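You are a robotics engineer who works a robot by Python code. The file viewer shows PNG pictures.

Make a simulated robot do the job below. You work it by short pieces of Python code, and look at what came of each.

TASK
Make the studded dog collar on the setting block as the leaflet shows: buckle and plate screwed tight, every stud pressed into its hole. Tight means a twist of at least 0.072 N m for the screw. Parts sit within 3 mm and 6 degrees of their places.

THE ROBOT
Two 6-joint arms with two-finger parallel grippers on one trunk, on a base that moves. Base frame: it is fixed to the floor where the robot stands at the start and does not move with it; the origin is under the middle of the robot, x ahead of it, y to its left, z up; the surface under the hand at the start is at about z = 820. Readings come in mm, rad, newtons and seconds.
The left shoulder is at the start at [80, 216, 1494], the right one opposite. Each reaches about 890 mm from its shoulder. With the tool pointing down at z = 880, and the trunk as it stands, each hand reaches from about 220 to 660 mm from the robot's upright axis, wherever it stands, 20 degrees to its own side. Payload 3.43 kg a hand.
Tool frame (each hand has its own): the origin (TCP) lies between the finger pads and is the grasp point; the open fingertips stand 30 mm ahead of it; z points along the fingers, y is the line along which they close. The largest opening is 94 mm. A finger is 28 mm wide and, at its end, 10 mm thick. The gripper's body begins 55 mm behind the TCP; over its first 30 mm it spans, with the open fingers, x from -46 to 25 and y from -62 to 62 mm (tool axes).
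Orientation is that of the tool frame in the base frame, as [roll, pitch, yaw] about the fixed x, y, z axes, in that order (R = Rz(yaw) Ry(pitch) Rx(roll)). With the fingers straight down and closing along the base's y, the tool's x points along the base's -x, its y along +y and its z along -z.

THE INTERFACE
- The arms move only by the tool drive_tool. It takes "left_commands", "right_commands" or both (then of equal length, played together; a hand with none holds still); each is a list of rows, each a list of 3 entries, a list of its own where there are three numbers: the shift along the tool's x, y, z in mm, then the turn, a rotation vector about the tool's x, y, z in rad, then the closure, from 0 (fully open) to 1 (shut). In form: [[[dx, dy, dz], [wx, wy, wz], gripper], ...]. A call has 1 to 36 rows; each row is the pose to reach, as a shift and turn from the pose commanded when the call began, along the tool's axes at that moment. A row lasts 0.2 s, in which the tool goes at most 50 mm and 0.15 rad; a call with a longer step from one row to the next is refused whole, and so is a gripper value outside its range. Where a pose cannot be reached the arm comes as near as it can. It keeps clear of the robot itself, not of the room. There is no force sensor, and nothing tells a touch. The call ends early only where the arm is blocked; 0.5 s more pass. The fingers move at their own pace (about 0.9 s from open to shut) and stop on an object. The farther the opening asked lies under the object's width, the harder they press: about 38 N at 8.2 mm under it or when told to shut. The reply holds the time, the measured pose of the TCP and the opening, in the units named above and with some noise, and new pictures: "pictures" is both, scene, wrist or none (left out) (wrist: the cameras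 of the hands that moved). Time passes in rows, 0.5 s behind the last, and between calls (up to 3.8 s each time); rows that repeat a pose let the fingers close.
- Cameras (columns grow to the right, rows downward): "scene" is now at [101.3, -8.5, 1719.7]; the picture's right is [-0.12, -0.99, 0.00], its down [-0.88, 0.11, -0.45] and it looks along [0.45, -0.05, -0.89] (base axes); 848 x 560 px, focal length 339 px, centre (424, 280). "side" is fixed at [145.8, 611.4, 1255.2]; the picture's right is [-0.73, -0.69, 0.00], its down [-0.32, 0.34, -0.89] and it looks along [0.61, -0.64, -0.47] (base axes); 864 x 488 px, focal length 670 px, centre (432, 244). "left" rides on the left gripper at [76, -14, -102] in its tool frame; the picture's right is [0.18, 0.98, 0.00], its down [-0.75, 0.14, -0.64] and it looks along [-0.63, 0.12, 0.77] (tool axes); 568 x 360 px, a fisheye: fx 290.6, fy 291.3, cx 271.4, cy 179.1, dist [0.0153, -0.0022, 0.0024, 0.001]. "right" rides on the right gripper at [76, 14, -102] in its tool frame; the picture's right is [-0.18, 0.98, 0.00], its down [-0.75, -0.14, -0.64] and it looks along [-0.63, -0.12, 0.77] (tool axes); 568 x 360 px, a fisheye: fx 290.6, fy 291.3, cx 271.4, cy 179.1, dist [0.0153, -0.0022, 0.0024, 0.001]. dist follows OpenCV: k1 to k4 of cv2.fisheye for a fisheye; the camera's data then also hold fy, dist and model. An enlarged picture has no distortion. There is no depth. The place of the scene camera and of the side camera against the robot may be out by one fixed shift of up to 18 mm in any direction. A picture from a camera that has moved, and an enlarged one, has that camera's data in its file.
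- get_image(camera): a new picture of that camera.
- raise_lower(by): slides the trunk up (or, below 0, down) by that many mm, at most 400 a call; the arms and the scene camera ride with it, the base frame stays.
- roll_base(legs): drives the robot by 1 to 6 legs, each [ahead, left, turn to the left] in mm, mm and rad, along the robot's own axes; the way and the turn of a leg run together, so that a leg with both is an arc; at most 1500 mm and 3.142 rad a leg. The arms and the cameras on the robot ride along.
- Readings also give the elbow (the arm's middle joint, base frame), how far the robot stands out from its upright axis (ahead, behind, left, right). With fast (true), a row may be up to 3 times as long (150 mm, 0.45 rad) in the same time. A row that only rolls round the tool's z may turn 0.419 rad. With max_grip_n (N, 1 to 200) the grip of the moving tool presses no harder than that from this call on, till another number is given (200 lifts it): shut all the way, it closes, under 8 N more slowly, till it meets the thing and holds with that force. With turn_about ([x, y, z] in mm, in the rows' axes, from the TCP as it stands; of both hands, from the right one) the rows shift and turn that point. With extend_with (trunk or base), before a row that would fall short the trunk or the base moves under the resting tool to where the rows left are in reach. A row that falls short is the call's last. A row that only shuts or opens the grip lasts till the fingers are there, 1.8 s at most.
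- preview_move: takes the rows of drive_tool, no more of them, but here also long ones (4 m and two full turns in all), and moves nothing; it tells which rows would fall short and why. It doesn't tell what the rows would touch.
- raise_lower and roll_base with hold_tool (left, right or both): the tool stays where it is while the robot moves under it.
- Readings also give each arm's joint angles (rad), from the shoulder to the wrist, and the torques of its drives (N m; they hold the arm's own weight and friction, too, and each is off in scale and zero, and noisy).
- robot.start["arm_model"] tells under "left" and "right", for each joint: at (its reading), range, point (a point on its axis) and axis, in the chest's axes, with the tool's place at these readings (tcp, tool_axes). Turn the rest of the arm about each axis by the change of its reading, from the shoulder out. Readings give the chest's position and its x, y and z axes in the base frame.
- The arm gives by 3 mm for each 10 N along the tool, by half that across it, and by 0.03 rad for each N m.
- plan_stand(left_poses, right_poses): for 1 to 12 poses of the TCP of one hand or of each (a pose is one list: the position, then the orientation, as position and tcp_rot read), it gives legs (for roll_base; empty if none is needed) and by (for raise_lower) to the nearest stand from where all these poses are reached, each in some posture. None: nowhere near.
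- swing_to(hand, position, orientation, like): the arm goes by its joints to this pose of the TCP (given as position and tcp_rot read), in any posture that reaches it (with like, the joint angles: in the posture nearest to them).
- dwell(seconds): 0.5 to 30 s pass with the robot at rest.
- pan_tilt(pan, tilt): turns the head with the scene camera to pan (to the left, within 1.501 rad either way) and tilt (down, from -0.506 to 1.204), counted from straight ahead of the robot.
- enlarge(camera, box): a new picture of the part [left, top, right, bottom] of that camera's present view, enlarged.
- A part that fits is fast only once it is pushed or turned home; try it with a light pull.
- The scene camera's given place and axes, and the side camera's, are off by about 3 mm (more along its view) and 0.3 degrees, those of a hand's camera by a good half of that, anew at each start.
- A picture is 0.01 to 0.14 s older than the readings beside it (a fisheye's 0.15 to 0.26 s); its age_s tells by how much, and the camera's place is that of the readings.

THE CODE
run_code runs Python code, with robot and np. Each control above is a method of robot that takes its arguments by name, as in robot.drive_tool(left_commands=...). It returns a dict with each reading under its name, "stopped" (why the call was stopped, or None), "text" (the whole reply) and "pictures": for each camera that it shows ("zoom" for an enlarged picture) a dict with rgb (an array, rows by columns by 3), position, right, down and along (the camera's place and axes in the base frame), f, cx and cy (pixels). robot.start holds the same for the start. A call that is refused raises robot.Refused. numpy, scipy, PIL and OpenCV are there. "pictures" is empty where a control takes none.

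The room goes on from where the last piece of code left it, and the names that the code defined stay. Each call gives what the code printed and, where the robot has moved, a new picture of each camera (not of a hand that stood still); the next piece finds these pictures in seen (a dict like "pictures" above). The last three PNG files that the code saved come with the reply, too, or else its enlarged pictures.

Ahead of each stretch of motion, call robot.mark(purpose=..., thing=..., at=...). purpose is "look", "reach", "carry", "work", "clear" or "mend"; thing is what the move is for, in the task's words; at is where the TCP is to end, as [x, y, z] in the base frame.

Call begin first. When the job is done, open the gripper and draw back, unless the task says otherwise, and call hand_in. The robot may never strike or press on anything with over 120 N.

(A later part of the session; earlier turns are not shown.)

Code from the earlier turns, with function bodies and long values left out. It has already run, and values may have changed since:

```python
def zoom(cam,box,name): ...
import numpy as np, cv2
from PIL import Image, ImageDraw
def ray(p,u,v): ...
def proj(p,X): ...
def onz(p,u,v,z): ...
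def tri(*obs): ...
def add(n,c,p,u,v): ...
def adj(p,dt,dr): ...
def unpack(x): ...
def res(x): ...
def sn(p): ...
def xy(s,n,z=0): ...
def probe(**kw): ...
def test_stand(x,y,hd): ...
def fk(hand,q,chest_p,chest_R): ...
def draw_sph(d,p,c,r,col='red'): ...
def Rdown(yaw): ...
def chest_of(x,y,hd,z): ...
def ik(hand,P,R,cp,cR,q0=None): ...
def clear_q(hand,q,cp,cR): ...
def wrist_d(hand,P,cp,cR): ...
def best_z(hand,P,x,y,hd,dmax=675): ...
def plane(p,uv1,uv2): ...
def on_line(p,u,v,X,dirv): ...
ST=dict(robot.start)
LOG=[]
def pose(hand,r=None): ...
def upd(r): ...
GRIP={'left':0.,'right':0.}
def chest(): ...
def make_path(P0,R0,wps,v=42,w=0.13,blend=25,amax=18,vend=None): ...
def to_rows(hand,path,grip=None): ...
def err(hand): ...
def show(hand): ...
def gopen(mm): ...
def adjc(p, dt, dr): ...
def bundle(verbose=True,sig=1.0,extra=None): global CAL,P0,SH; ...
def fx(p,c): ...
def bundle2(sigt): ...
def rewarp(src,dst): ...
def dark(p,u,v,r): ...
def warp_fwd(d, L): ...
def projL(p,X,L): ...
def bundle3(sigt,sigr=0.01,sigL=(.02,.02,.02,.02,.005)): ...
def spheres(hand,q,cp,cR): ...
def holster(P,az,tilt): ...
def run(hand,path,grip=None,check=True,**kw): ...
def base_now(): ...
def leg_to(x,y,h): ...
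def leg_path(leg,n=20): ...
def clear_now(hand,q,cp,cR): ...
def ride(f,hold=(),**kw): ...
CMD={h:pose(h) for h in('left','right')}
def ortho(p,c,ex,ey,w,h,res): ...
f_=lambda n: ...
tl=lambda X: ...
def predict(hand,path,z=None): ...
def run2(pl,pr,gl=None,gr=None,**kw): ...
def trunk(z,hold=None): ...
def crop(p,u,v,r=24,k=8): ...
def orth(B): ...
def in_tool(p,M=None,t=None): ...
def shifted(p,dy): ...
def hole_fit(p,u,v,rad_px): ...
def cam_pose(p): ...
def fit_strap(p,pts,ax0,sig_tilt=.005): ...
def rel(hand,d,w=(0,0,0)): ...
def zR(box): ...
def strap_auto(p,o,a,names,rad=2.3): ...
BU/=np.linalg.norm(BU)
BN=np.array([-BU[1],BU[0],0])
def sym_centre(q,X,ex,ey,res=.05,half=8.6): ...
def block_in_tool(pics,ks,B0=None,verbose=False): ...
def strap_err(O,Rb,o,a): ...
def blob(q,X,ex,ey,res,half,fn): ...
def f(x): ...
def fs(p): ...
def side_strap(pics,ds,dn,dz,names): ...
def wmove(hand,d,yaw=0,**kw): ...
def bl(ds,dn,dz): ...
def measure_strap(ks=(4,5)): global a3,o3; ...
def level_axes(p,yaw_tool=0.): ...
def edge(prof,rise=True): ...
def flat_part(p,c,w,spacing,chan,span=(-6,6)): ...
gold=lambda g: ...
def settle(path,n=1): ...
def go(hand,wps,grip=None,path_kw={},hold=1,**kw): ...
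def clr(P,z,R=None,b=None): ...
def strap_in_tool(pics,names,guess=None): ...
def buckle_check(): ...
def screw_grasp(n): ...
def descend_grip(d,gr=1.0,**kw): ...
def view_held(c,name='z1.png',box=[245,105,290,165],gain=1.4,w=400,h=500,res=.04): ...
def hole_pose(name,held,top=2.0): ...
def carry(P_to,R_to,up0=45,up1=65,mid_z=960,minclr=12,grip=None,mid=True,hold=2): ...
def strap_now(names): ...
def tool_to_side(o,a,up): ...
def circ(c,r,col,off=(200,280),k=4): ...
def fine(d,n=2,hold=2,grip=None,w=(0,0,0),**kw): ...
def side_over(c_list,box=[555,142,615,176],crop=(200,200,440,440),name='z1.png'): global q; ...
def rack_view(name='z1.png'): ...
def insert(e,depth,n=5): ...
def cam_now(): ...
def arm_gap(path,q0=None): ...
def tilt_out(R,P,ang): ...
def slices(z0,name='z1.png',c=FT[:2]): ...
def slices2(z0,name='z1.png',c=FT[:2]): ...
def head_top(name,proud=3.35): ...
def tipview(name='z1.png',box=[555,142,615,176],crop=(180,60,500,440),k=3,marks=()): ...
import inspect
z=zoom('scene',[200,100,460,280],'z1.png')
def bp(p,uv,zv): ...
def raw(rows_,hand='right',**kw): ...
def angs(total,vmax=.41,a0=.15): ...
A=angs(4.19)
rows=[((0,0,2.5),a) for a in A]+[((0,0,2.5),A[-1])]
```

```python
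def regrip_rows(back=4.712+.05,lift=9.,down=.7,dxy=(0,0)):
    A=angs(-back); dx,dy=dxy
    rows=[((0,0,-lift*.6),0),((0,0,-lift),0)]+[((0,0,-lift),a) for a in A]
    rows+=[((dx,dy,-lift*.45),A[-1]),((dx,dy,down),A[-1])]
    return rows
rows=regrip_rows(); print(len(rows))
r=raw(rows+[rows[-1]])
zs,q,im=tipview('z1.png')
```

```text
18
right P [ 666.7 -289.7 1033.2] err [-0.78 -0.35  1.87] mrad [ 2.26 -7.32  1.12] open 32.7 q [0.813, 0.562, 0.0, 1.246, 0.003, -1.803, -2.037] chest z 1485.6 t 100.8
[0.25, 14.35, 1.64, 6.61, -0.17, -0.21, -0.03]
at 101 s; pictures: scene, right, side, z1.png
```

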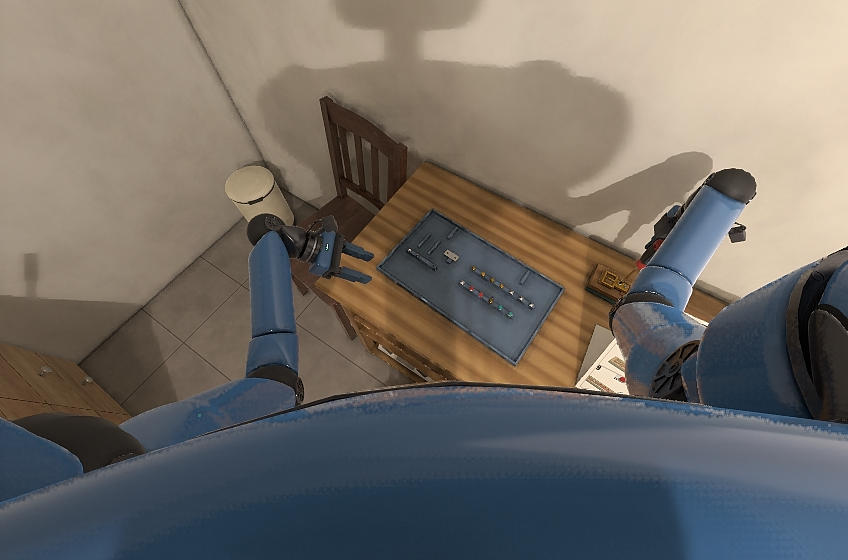

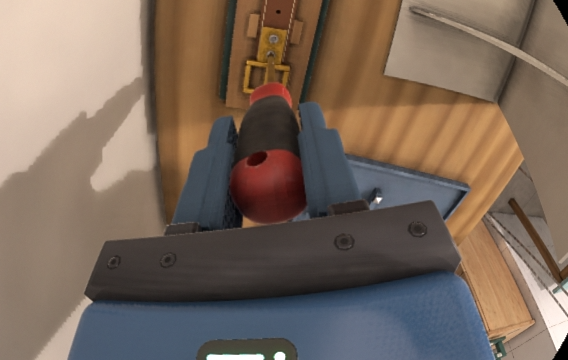

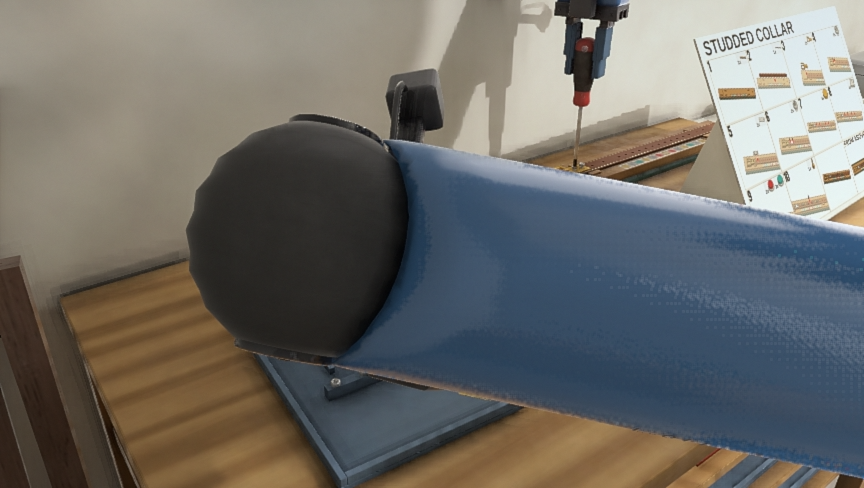

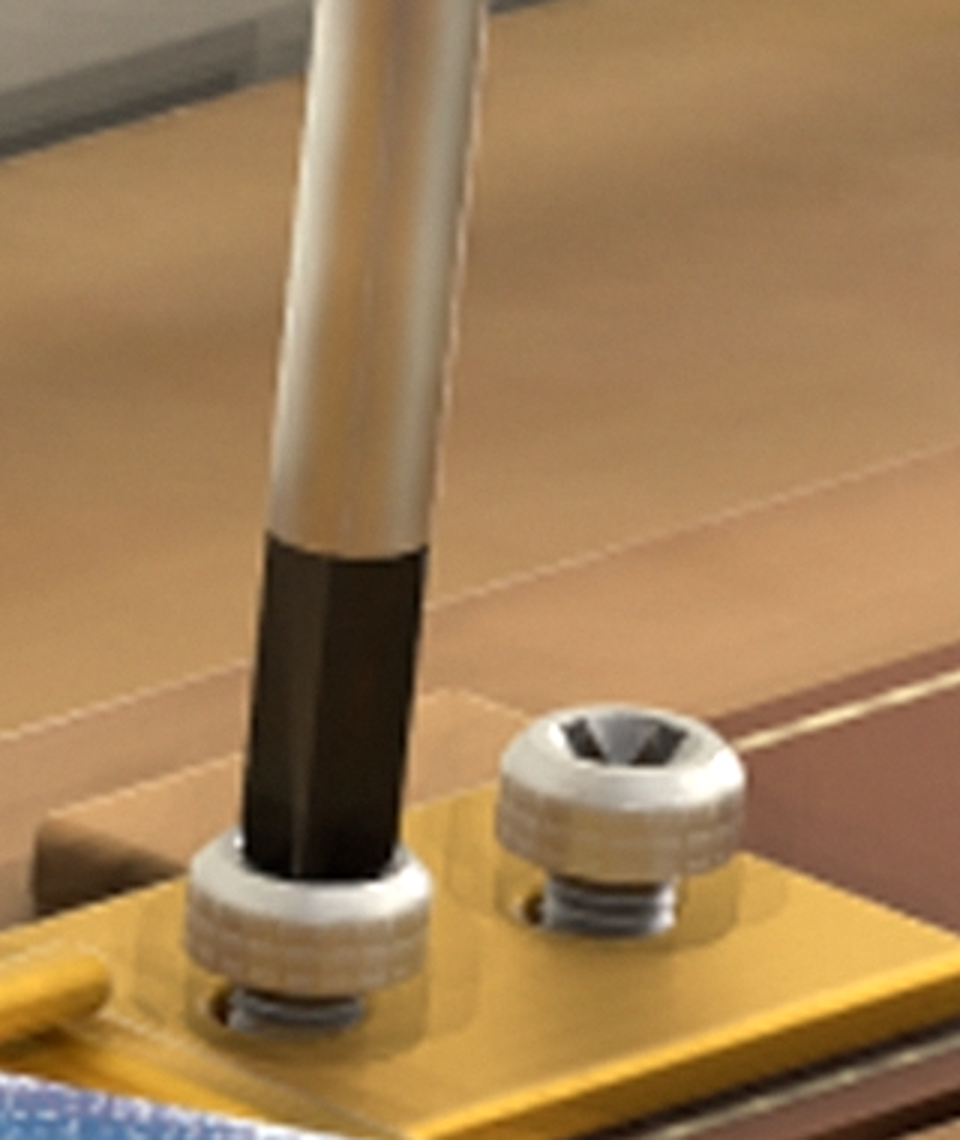

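```python
def stroke_back(turn=4.762,back=4.762,lift=9.,down=.75):
    rows=[((0,0,0),a) for a in angs(turn)]
    rows+=[(d,turn+a) for d,a in regrip_rows(back,lift,down)]
    return rows
rows=stroke_back(); print(len(rows))
r=raw(rows)
zs,q,im=tipview('z1.png')
```

```text
32
right P [ 666.4 -290.2 1033.5] err [-1.08 -0.85  2.92] mrad [ 0.44 -8.64 -2.87] open 32.7 q [0.815, 0.56, 0.0, 1.246, 0.003, -1.799, -2.033] chest z 1486.7 t 107.6
[0.62, 13.59, 1.64, 5.78, -0.14, -0.38, -0.08]
at 108 s; pictures: scene, side, z1.png
```

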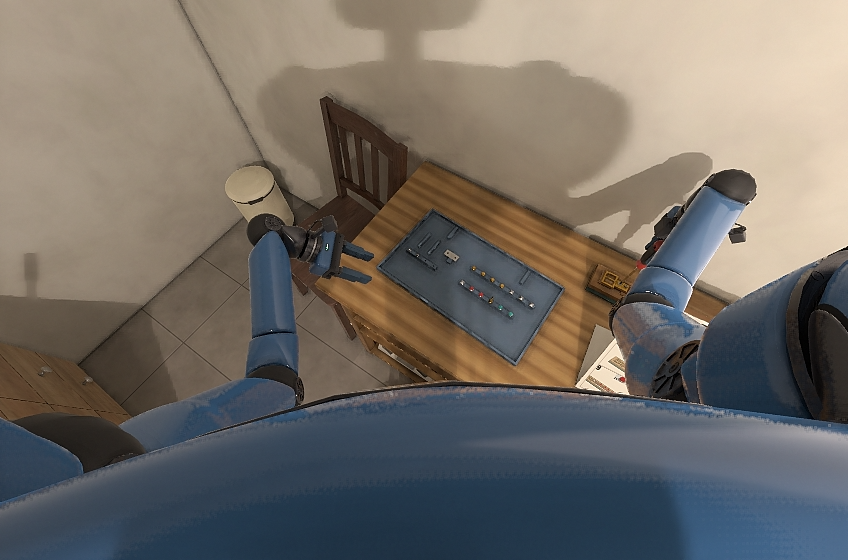

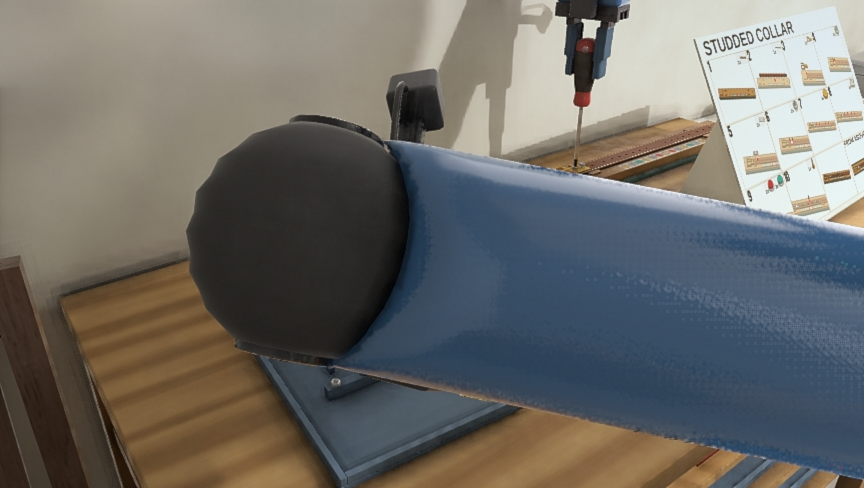

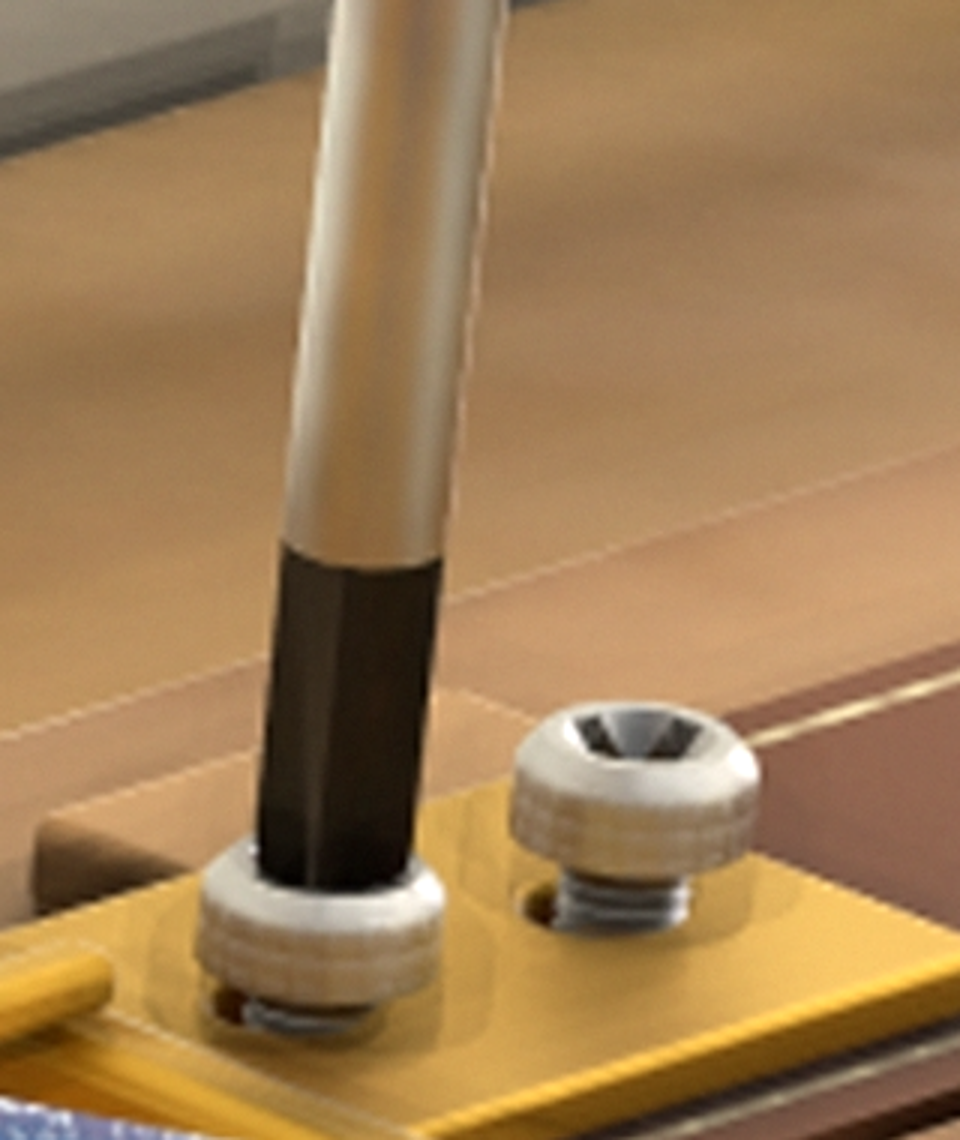

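```python
p=zR([245,15,305,75]); Image.fromarray(p['rgb']).save('z2.png')
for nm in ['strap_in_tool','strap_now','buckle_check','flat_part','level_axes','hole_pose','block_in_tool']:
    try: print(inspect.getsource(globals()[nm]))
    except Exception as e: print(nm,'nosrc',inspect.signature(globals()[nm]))
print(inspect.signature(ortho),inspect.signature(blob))
```

```text
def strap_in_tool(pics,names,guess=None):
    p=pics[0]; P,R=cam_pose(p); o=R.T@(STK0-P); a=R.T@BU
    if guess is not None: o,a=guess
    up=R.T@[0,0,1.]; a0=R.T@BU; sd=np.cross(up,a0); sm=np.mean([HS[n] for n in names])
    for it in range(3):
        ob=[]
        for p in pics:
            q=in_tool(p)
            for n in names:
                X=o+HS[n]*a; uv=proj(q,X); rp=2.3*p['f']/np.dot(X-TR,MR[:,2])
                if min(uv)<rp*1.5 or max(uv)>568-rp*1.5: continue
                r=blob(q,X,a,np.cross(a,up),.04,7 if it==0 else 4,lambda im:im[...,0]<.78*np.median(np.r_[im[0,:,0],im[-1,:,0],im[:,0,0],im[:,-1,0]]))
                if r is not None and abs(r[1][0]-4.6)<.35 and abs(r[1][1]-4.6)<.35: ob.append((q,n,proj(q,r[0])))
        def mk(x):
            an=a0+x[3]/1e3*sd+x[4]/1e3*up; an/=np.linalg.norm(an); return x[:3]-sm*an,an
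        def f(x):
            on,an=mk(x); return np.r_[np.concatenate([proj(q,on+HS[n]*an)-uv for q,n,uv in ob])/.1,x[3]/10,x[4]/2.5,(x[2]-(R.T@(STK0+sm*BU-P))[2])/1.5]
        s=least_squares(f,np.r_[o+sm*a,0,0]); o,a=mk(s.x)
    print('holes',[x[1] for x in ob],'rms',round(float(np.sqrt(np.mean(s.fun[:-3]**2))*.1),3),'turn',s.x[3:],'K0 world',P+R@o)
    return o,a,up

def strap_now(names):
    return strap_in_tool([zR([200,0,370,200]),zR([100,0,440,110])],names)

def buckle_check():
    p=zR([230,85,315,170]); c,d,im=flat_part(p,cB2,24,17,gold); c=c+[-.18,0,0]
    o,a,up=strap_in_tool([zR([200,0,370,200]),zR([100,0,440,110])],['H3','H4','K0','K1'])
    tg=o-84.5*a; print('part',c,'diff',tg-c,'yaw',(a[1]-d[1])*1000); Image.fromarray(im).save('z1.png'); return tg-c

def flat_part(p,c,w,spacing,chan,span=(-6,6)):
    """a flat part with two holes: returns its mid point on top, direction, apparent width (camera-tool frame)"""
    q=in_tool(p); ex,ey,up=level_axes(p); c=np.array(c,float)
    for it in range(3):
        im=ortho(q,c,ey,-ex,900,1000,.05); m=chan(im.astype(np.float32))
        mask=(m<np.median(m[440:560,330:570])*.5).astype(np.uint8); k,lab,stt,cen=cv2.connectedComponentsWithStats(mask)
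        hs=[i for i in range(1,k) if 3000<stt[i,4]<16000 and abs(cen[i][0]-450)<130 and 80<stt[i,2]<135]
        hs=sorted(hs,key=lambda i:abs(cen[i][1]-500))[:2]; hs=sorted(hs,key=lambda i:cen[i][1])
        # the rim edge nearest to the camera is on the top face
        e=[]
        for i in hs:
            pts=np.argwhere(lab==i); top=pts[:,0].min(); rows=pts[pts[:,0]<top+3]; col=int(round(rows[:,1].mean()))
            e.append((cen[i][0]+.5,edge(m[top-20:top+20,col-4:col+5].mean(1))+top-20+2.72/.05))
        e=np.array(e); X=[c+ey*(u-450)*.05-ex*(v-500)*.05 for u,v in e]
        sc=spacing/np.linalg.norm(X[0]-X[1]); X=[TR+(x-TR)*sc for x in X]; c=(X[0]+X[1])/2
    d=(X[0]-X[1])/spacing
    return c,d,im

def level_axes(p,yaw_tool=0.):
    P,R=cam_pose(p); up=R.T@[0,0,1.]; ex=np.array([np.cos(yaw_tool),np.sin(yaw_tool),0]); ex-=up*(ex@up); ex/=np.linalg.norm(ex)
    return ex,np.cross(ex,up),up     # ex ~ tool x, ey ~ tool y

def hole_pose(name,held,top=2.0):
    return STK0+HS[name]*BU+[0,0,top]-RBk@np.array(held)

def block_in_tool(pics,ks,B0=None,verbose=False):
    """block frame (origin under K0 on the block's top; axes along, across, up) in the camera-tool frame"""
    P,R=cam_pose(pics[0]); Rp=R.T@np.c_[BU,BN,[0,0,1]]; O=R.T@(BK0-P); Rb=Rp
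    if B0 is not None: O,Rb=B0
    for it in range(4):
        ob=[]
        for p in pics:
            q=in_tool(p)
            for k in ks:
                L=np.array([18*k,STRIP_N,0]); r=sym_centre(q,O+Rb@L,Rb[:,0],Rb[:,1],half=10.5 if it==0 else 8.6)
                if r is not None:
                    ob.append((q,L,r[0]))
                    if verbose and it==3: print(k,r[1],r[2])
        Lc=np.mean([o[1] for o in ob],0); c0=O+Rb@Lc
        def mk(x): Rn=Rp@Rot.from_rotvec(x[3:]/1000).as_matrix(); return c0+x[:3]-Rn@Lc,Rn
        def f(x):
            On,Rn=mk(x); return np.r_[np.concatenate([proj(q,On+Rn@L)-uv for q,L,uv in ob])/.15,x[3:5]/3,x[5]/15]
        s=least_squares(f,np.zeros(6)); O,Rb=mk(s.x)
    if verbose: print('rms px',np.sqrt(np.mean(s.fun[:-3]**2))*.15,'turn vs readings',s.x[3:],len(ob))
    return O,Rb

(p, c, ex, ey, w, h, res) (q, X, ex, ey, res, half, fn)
at 108 s; pictures: z2.png
```

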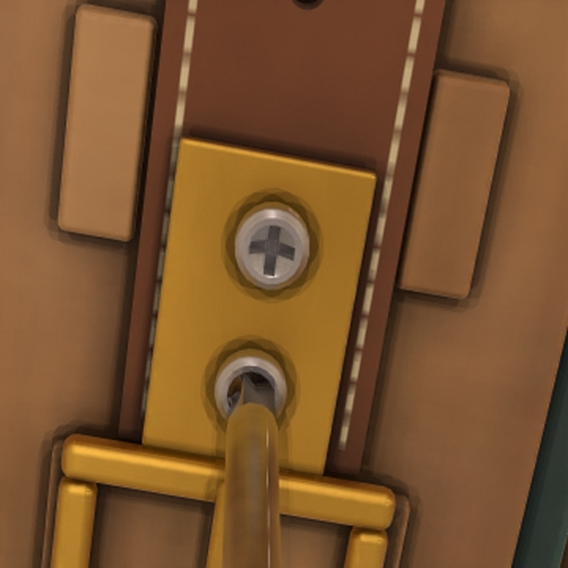

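```python
def stroke_back(turn=4.762,back=4.762,lift=9.,down=.55,dW=(0,0,0)):
    d0=CMD['right'][1].T@np.array(dW,float); d0[2]=0
    rows=[((0,0,0),a) for a in angs(turn)]
    rows+=[(np.array(d)+(d0 if i else 0),turn+a) for i,(d,a) in enumerate(regrip_rows(back,lift,down))]
    return rows
print(BU,BN)
r=raw(stroke_back(down=.3,dW=.8*BN-.8*BU))
zs,q,im1=tipview('z1.png')
r=raw(stroke_back())
zs,q,im2=tipview('z2.png')
```

```text
[-0.17 -0.98  0.  ] [ 0.98 -0.17  0.  ]
right P [ 667.9 -289.7 1032.5] err [-0.5  -1.    2.22] mrad [-4.65 -8.49 -2.85] open 32.7 q [0.81, 0.56, 0.0, 1.244, -0.003, -1.798, -2.03] chest z 1486.7 t 114.4
[0.28, 14.15, 1.68, 6.54, -0.01, -0.22, -0.06]
right P [ 668.9 -288.5 1032.4] err [0.5  0.2  2.67] mrad [-4.17 -5.36 -2.86] open 32.7 q [0.808, 0.564, 0.0, 1.236, -0.003, -1.796, -2.03] chest z 1486.7 t 121.1
[-0.35, 14.19, 1.65, 6.54, 0.33, 0.04, -0.01]
at 121 s; pictures: scene, side, z1.png, z2.png
```

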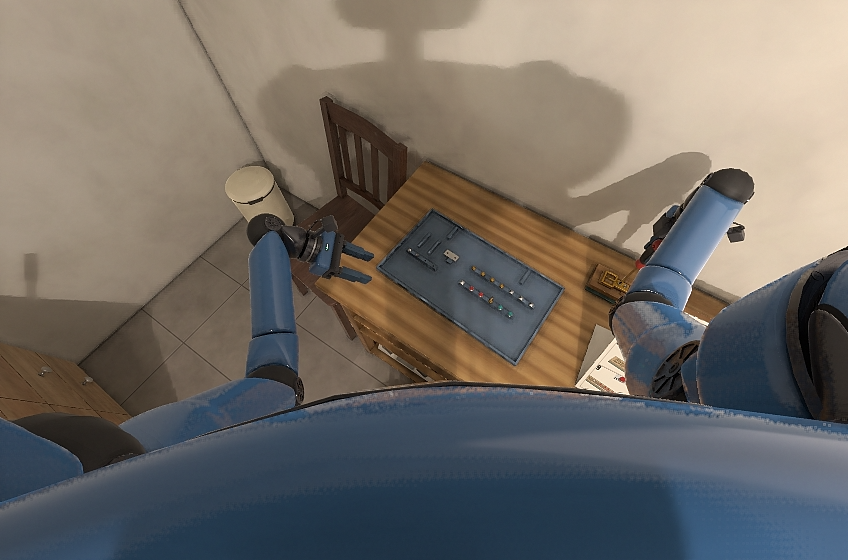

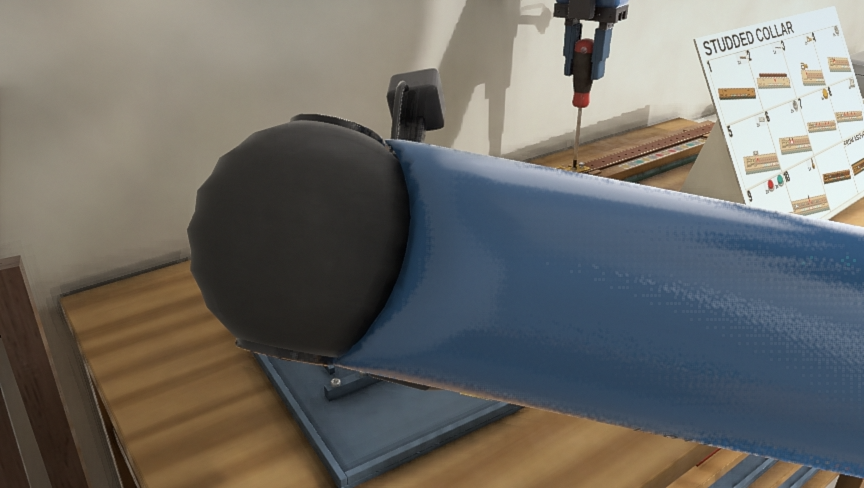

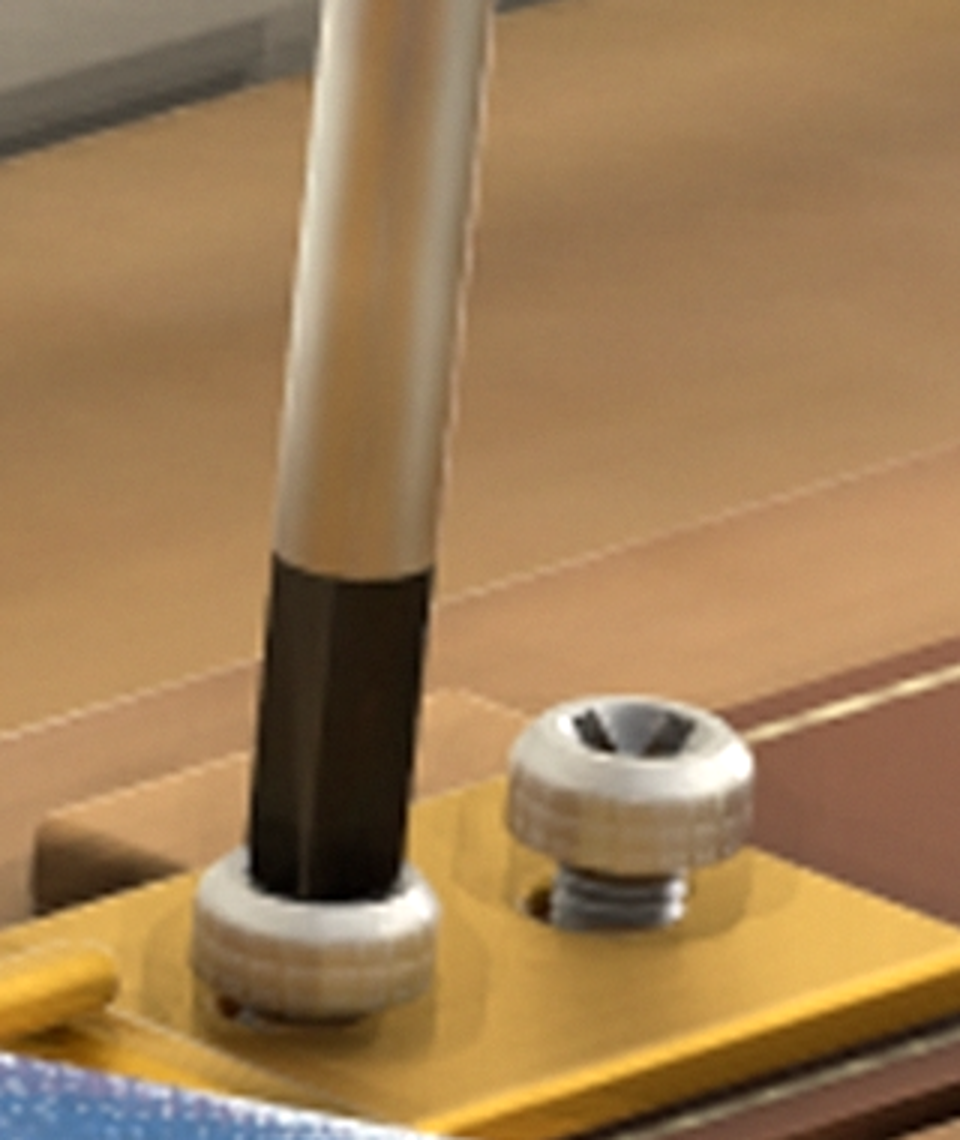

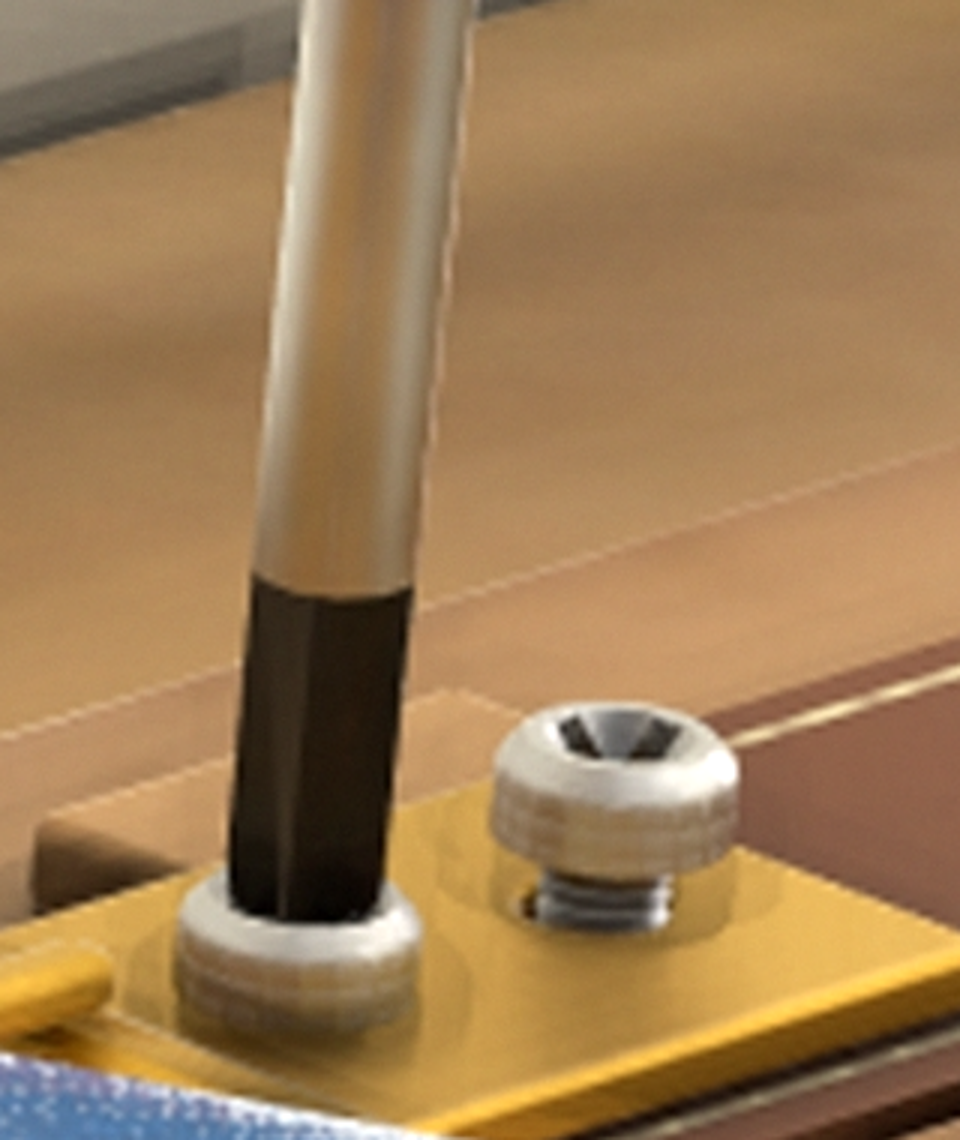

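```python
TURN=[4.19+3*4.712-.05]
def twist(a,dz=0,hold=0,vmax=.41,a0=.15):
    A=angs(a,vmax,a0); rows=[((0,0,dz),x) for x in A]; r=raw(rows+[rows[-1]]*hold); TURN[0]+=a
    print('turned',np.degrees(TURN[0]),'t7',ST['right_joint torques'][6]); return r
twist(3.3,dz=.4)
zs,q,im1=tipview('z1.png')
```

```text
right P [ 668.8 -288.5 1032. ] err [0.4  0.2  2.67] mrad [-5.07  6.54 -0.07] open 32.7 q [0.808, 0.569, 0.0, 1.229, -0.007, -1.801, 1.269] chest z 1485.4 t 123.5
[-0.08, 14.51, 1.6, 6.65, 0.35, 0.49, -0.04]
turned 1236.2137387742641 t7 -0.04
at 123 s; pictures: scene, right, side, z1.png
```

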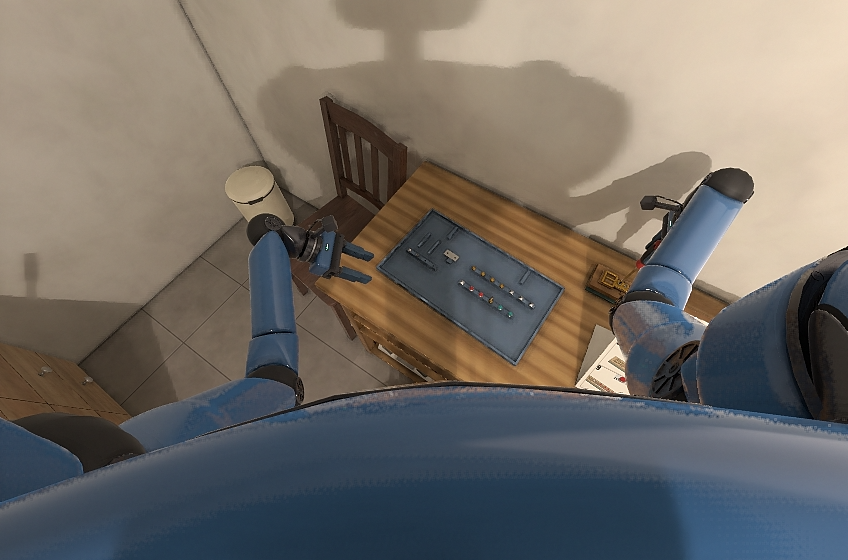

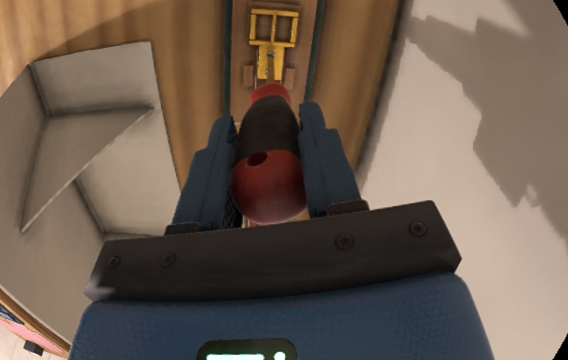

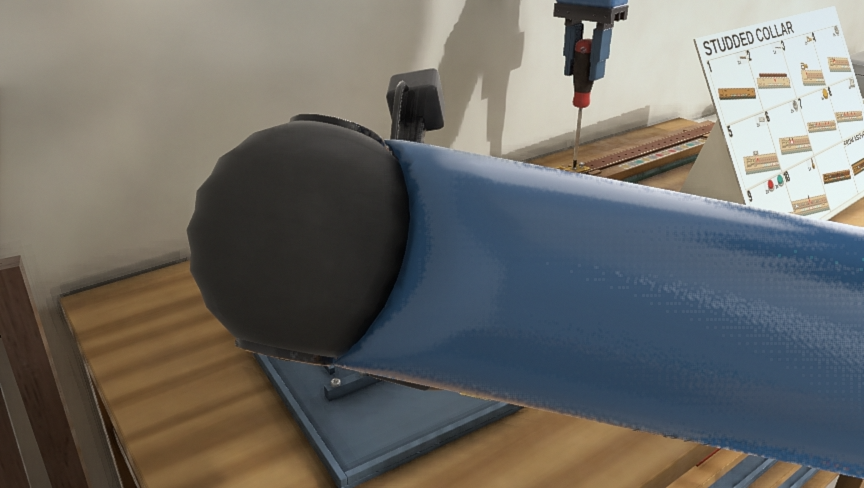

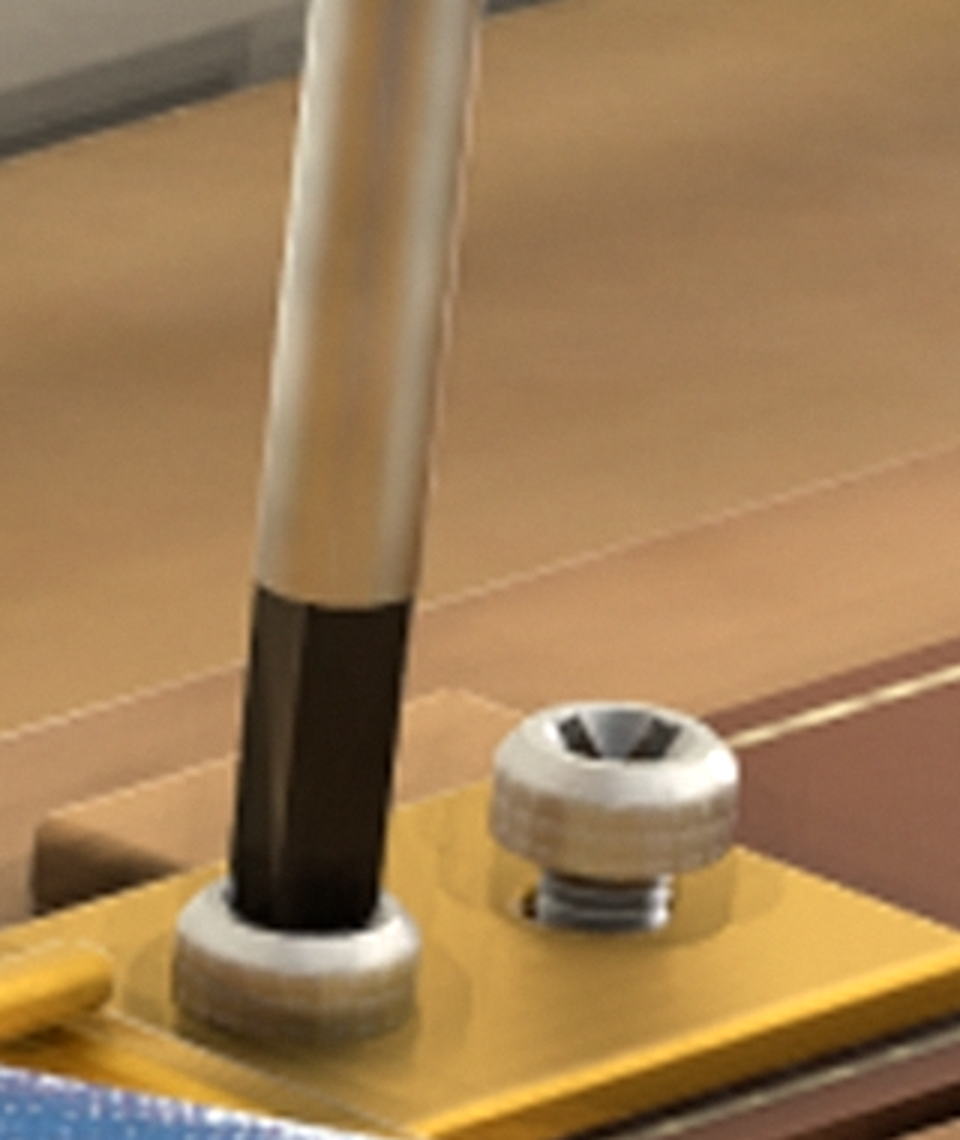

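```python
twist(.79,a0=.27)
if ST['right_joint torques'][6]<.02: twist(.79,a0=.27)
zs,q,im1=tipview('z1.png')
t7=np.array([l['right_joint torques'][6] for l in LOG if 'right_joint torques' in l]); print(t7[-25:], t7[-25:-2].mean(), t7[-25:-2].std())
```

```text
right P [ 668.9 -288.5 1031.5] err [0.5  0.2  2.17] mrad [-3.15  6.77 -0.07] open 32.7 q [0.806, 0.572, 0.0, 1.222, -0.005, -1.801, 2.059] chest z 1485.4 t 124.5
[-0.34, 14.71, 1.63, 6.7, 0.31, 0.49, -0.01]
turned 1281.4774045895992 t7 -0.01
right P [ 668.5 -288.6 1031.4] err [0.1  0.1  2.07] mrad [-1.59  1.    1.94] open 32.7 q [0.808, 0.567, 0.0, 1.23, -0.002, -1.799, 2.847] chest z 1485.4 t 125.5
[0.48, 14.87, 1.79, 6.83, 0.38, 0.41, 0.0]
turned 1326.7410704049341 t7 0.0
[-0.05 -0.05 -0.07 -0.05 -0.05 -0.07 -0.05  0.03 -0.06 -0.13 -0.04 -0.05 -0.06 -0.04 -0.06 -0.06 -0.03 -0.05 -0.03 -0.08 -0.06 -0.01 -0.04 -0.01
  0.  ] -0.05043478260869567 0.027737631143889704
at 125 s; pictures: scene, right, side, z1.png
```

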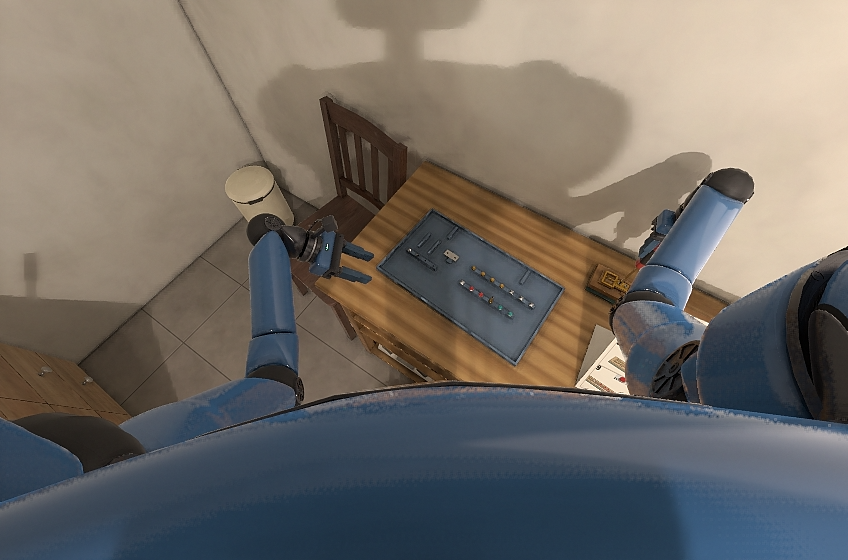

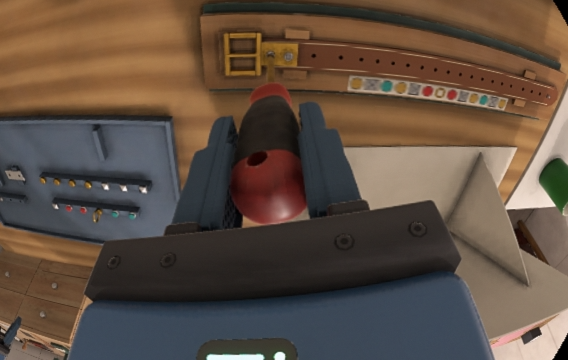

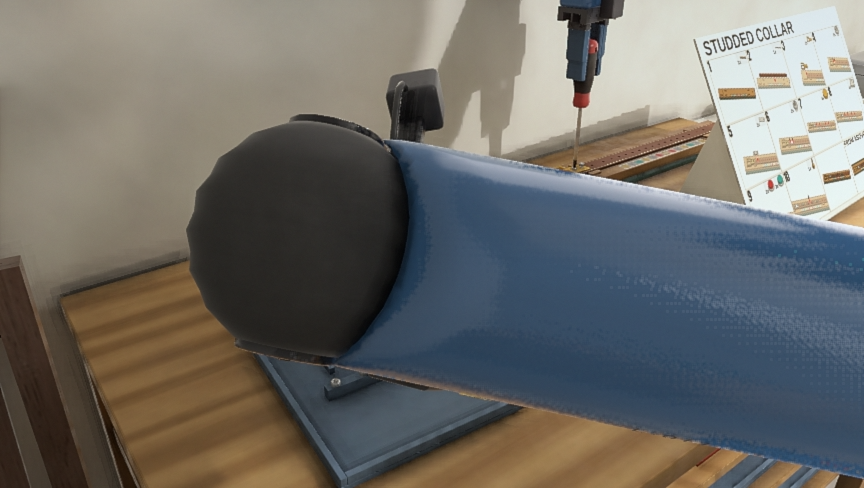

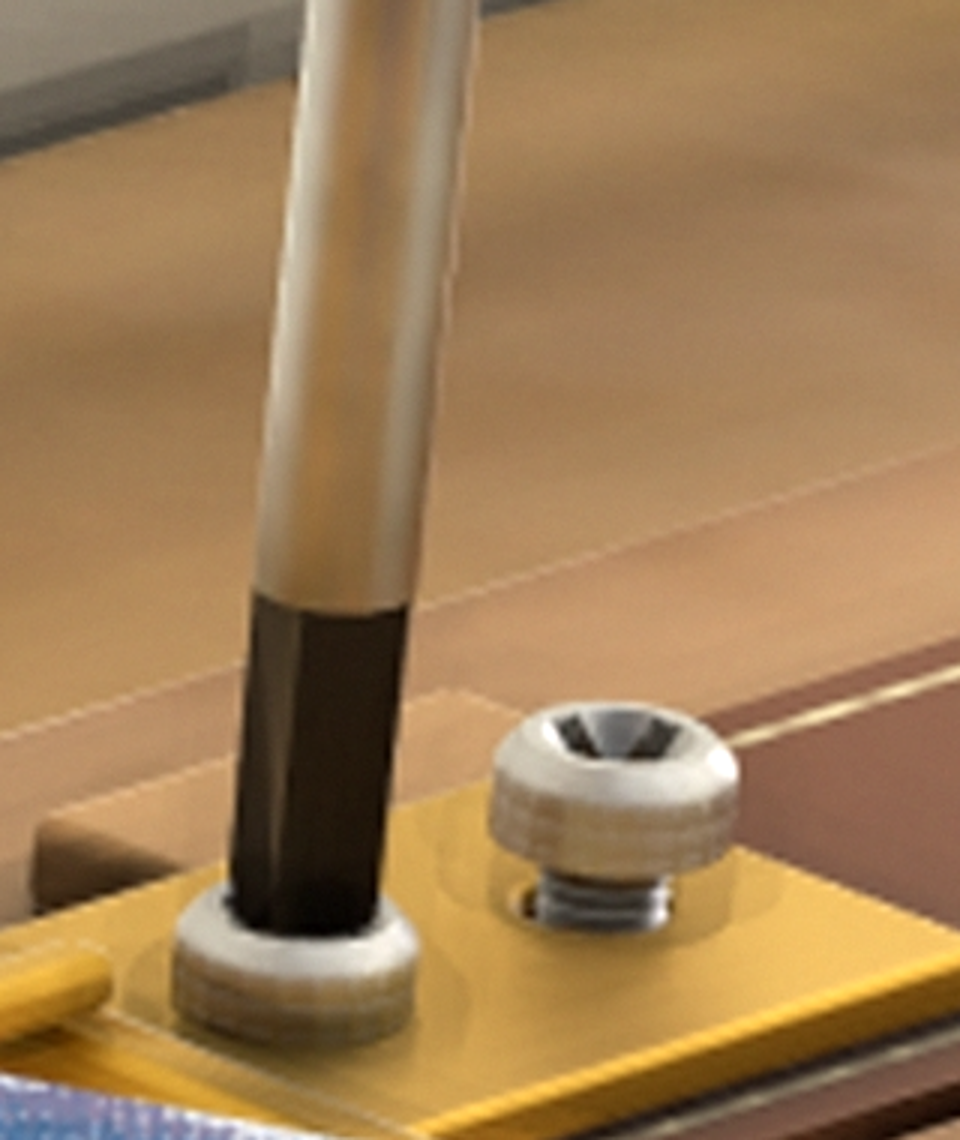

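```python
rows=regrip_rows(down=.5); rows+=[(rows[-1][0],rows[-1][1]+a) for a in angs(.84,a0=.27)]
raw(rows); TURN[0]+=.79; print(np.degrees(TURN[0]))
zs,q,im1=tipview('z1.png')
for i in range(2):
    if ST['right_joint torques'][6]<.04: twist(.7,a0=.35)
zs,q,im1=tipview('z2.png')
```

```text
right P [ 667.9 -289.4 1031.5] err [-0.5  -0.7   2.67] mrad [-1.84 -1.83  3.13] open 32.7 q [0.812, 0.567, 0.0, 1.23, -0.002, -1.796, -1.079] chest z 1485.4 t 130.1
[0.0, 14.74, 1.7, 6.28, 0.0, 0.15, -0.01]
1372.0047362202693
right P [ 668.2 -289.4 1031.5] err [-0.2  -0.7   2.67] mrad [-1.75  1.86  2.13] open 32.7 q [0.812, 0.571, 0.0, 1.225, -0.003, -1.798, -0.377] chest z 1485.4 t 130.9
[0.6, 14.76, 1.64, 6.56, -0.19, 0.1, 0.06]
turned 1412.1117818794269 t7 0.06
at 131 s; pictures: scene, right, side, z1.png, z2.png
```

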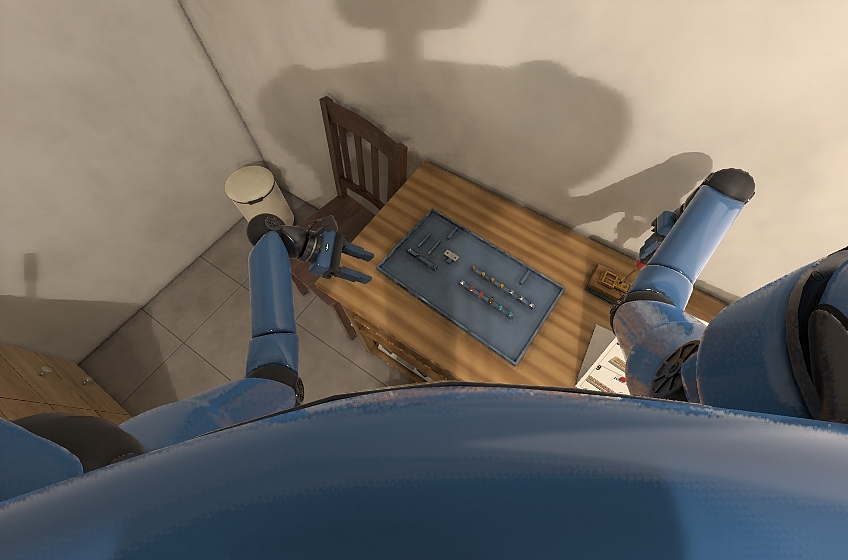

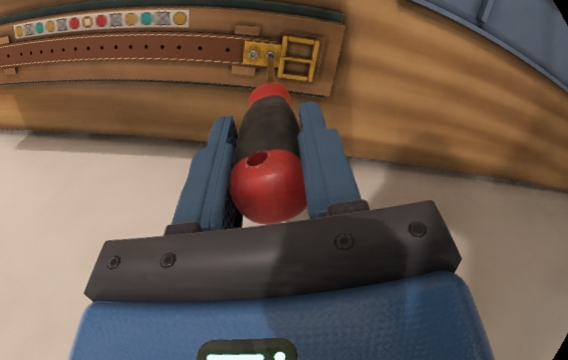

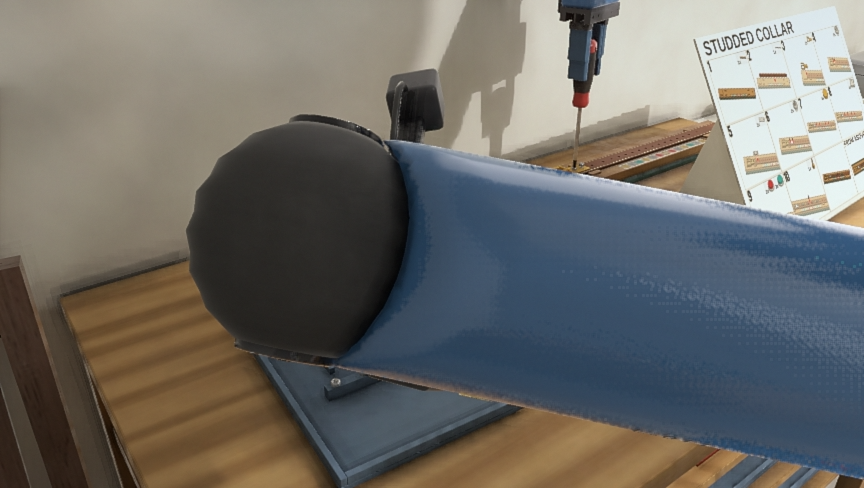

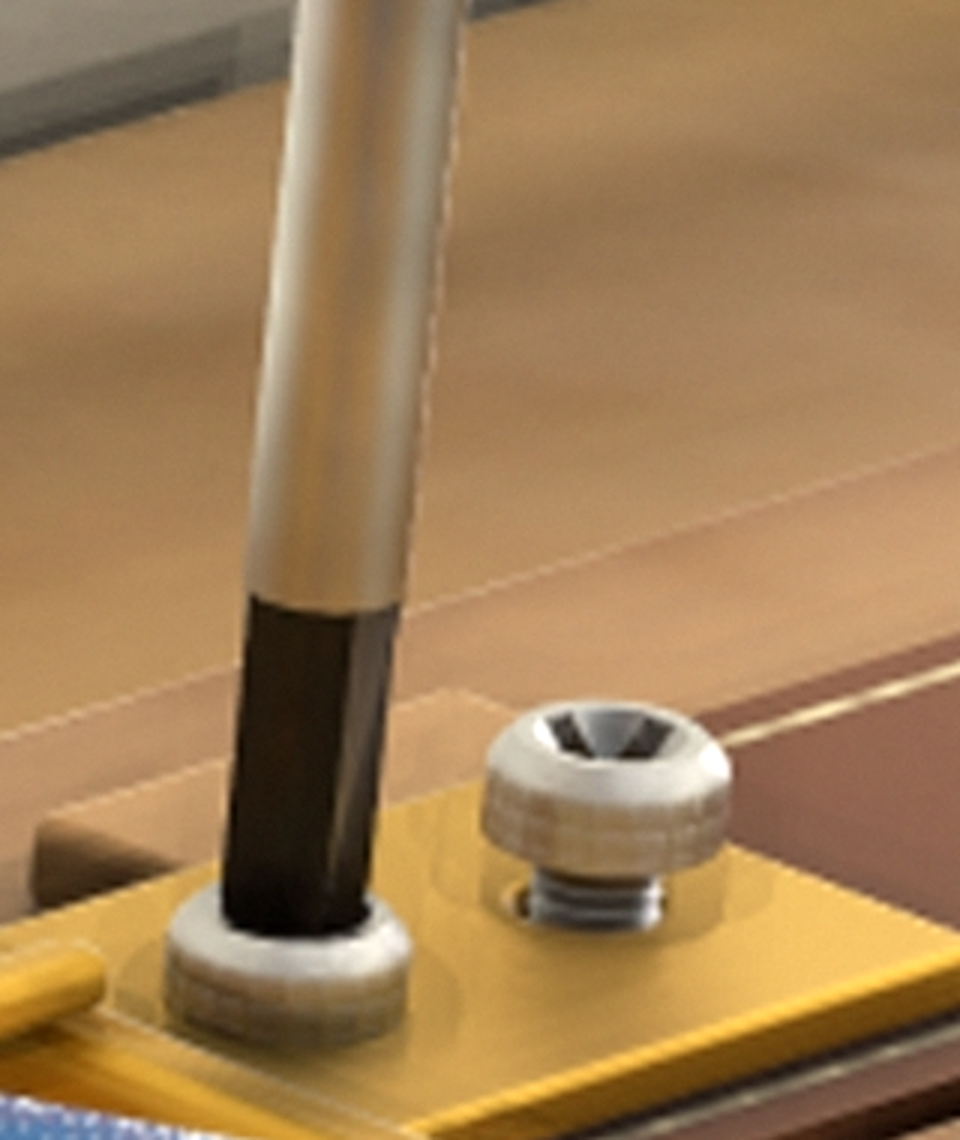

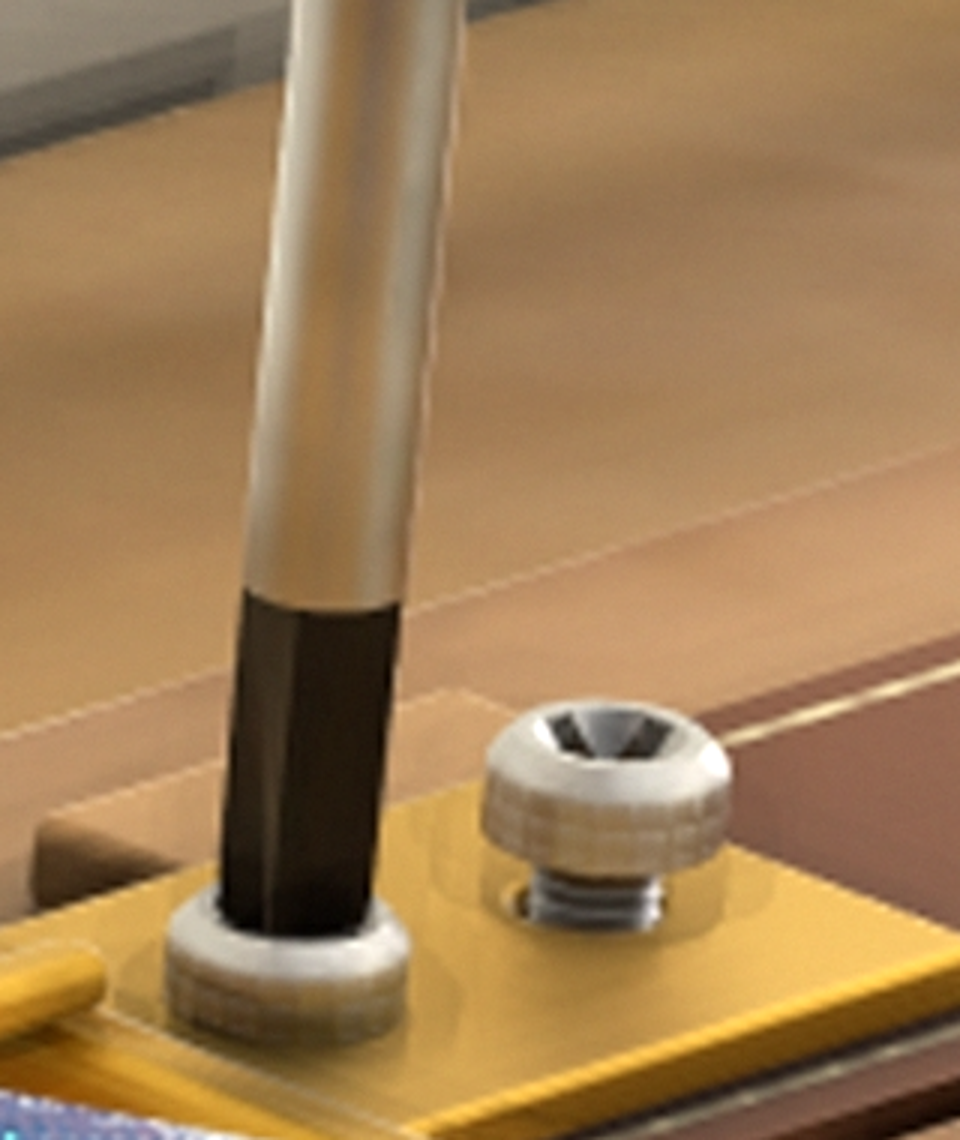

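```python
pa=zR([256,40,286,70])
twist(.35,dz=1.0,a0=.15)
pb=zR([256,40,286,70])
Image.fromarray(np.hstack([pa['rgb'],pb['rgb']])).save('z2.png')
zs,q,im1=tipview('z1.png')
```

```text
right P [ 667.8 -288.9 1031.4] err [-0.6  -0.2   3.57] mrad [-2.94  2.87  6.95] open 32.7 q [0.808, 0.569, 0.0, 1.225, -0.005, -1.796, -0.03] chest z 1485.4 t 131.8
[0.69, 12.76, 1.59, 5.31, 0.15, 0.11, -0.02]
turned 1432.1653047090056 t7 -0.02
at 132 s; pictures: scene, right, side, z2.png, z1.png
```

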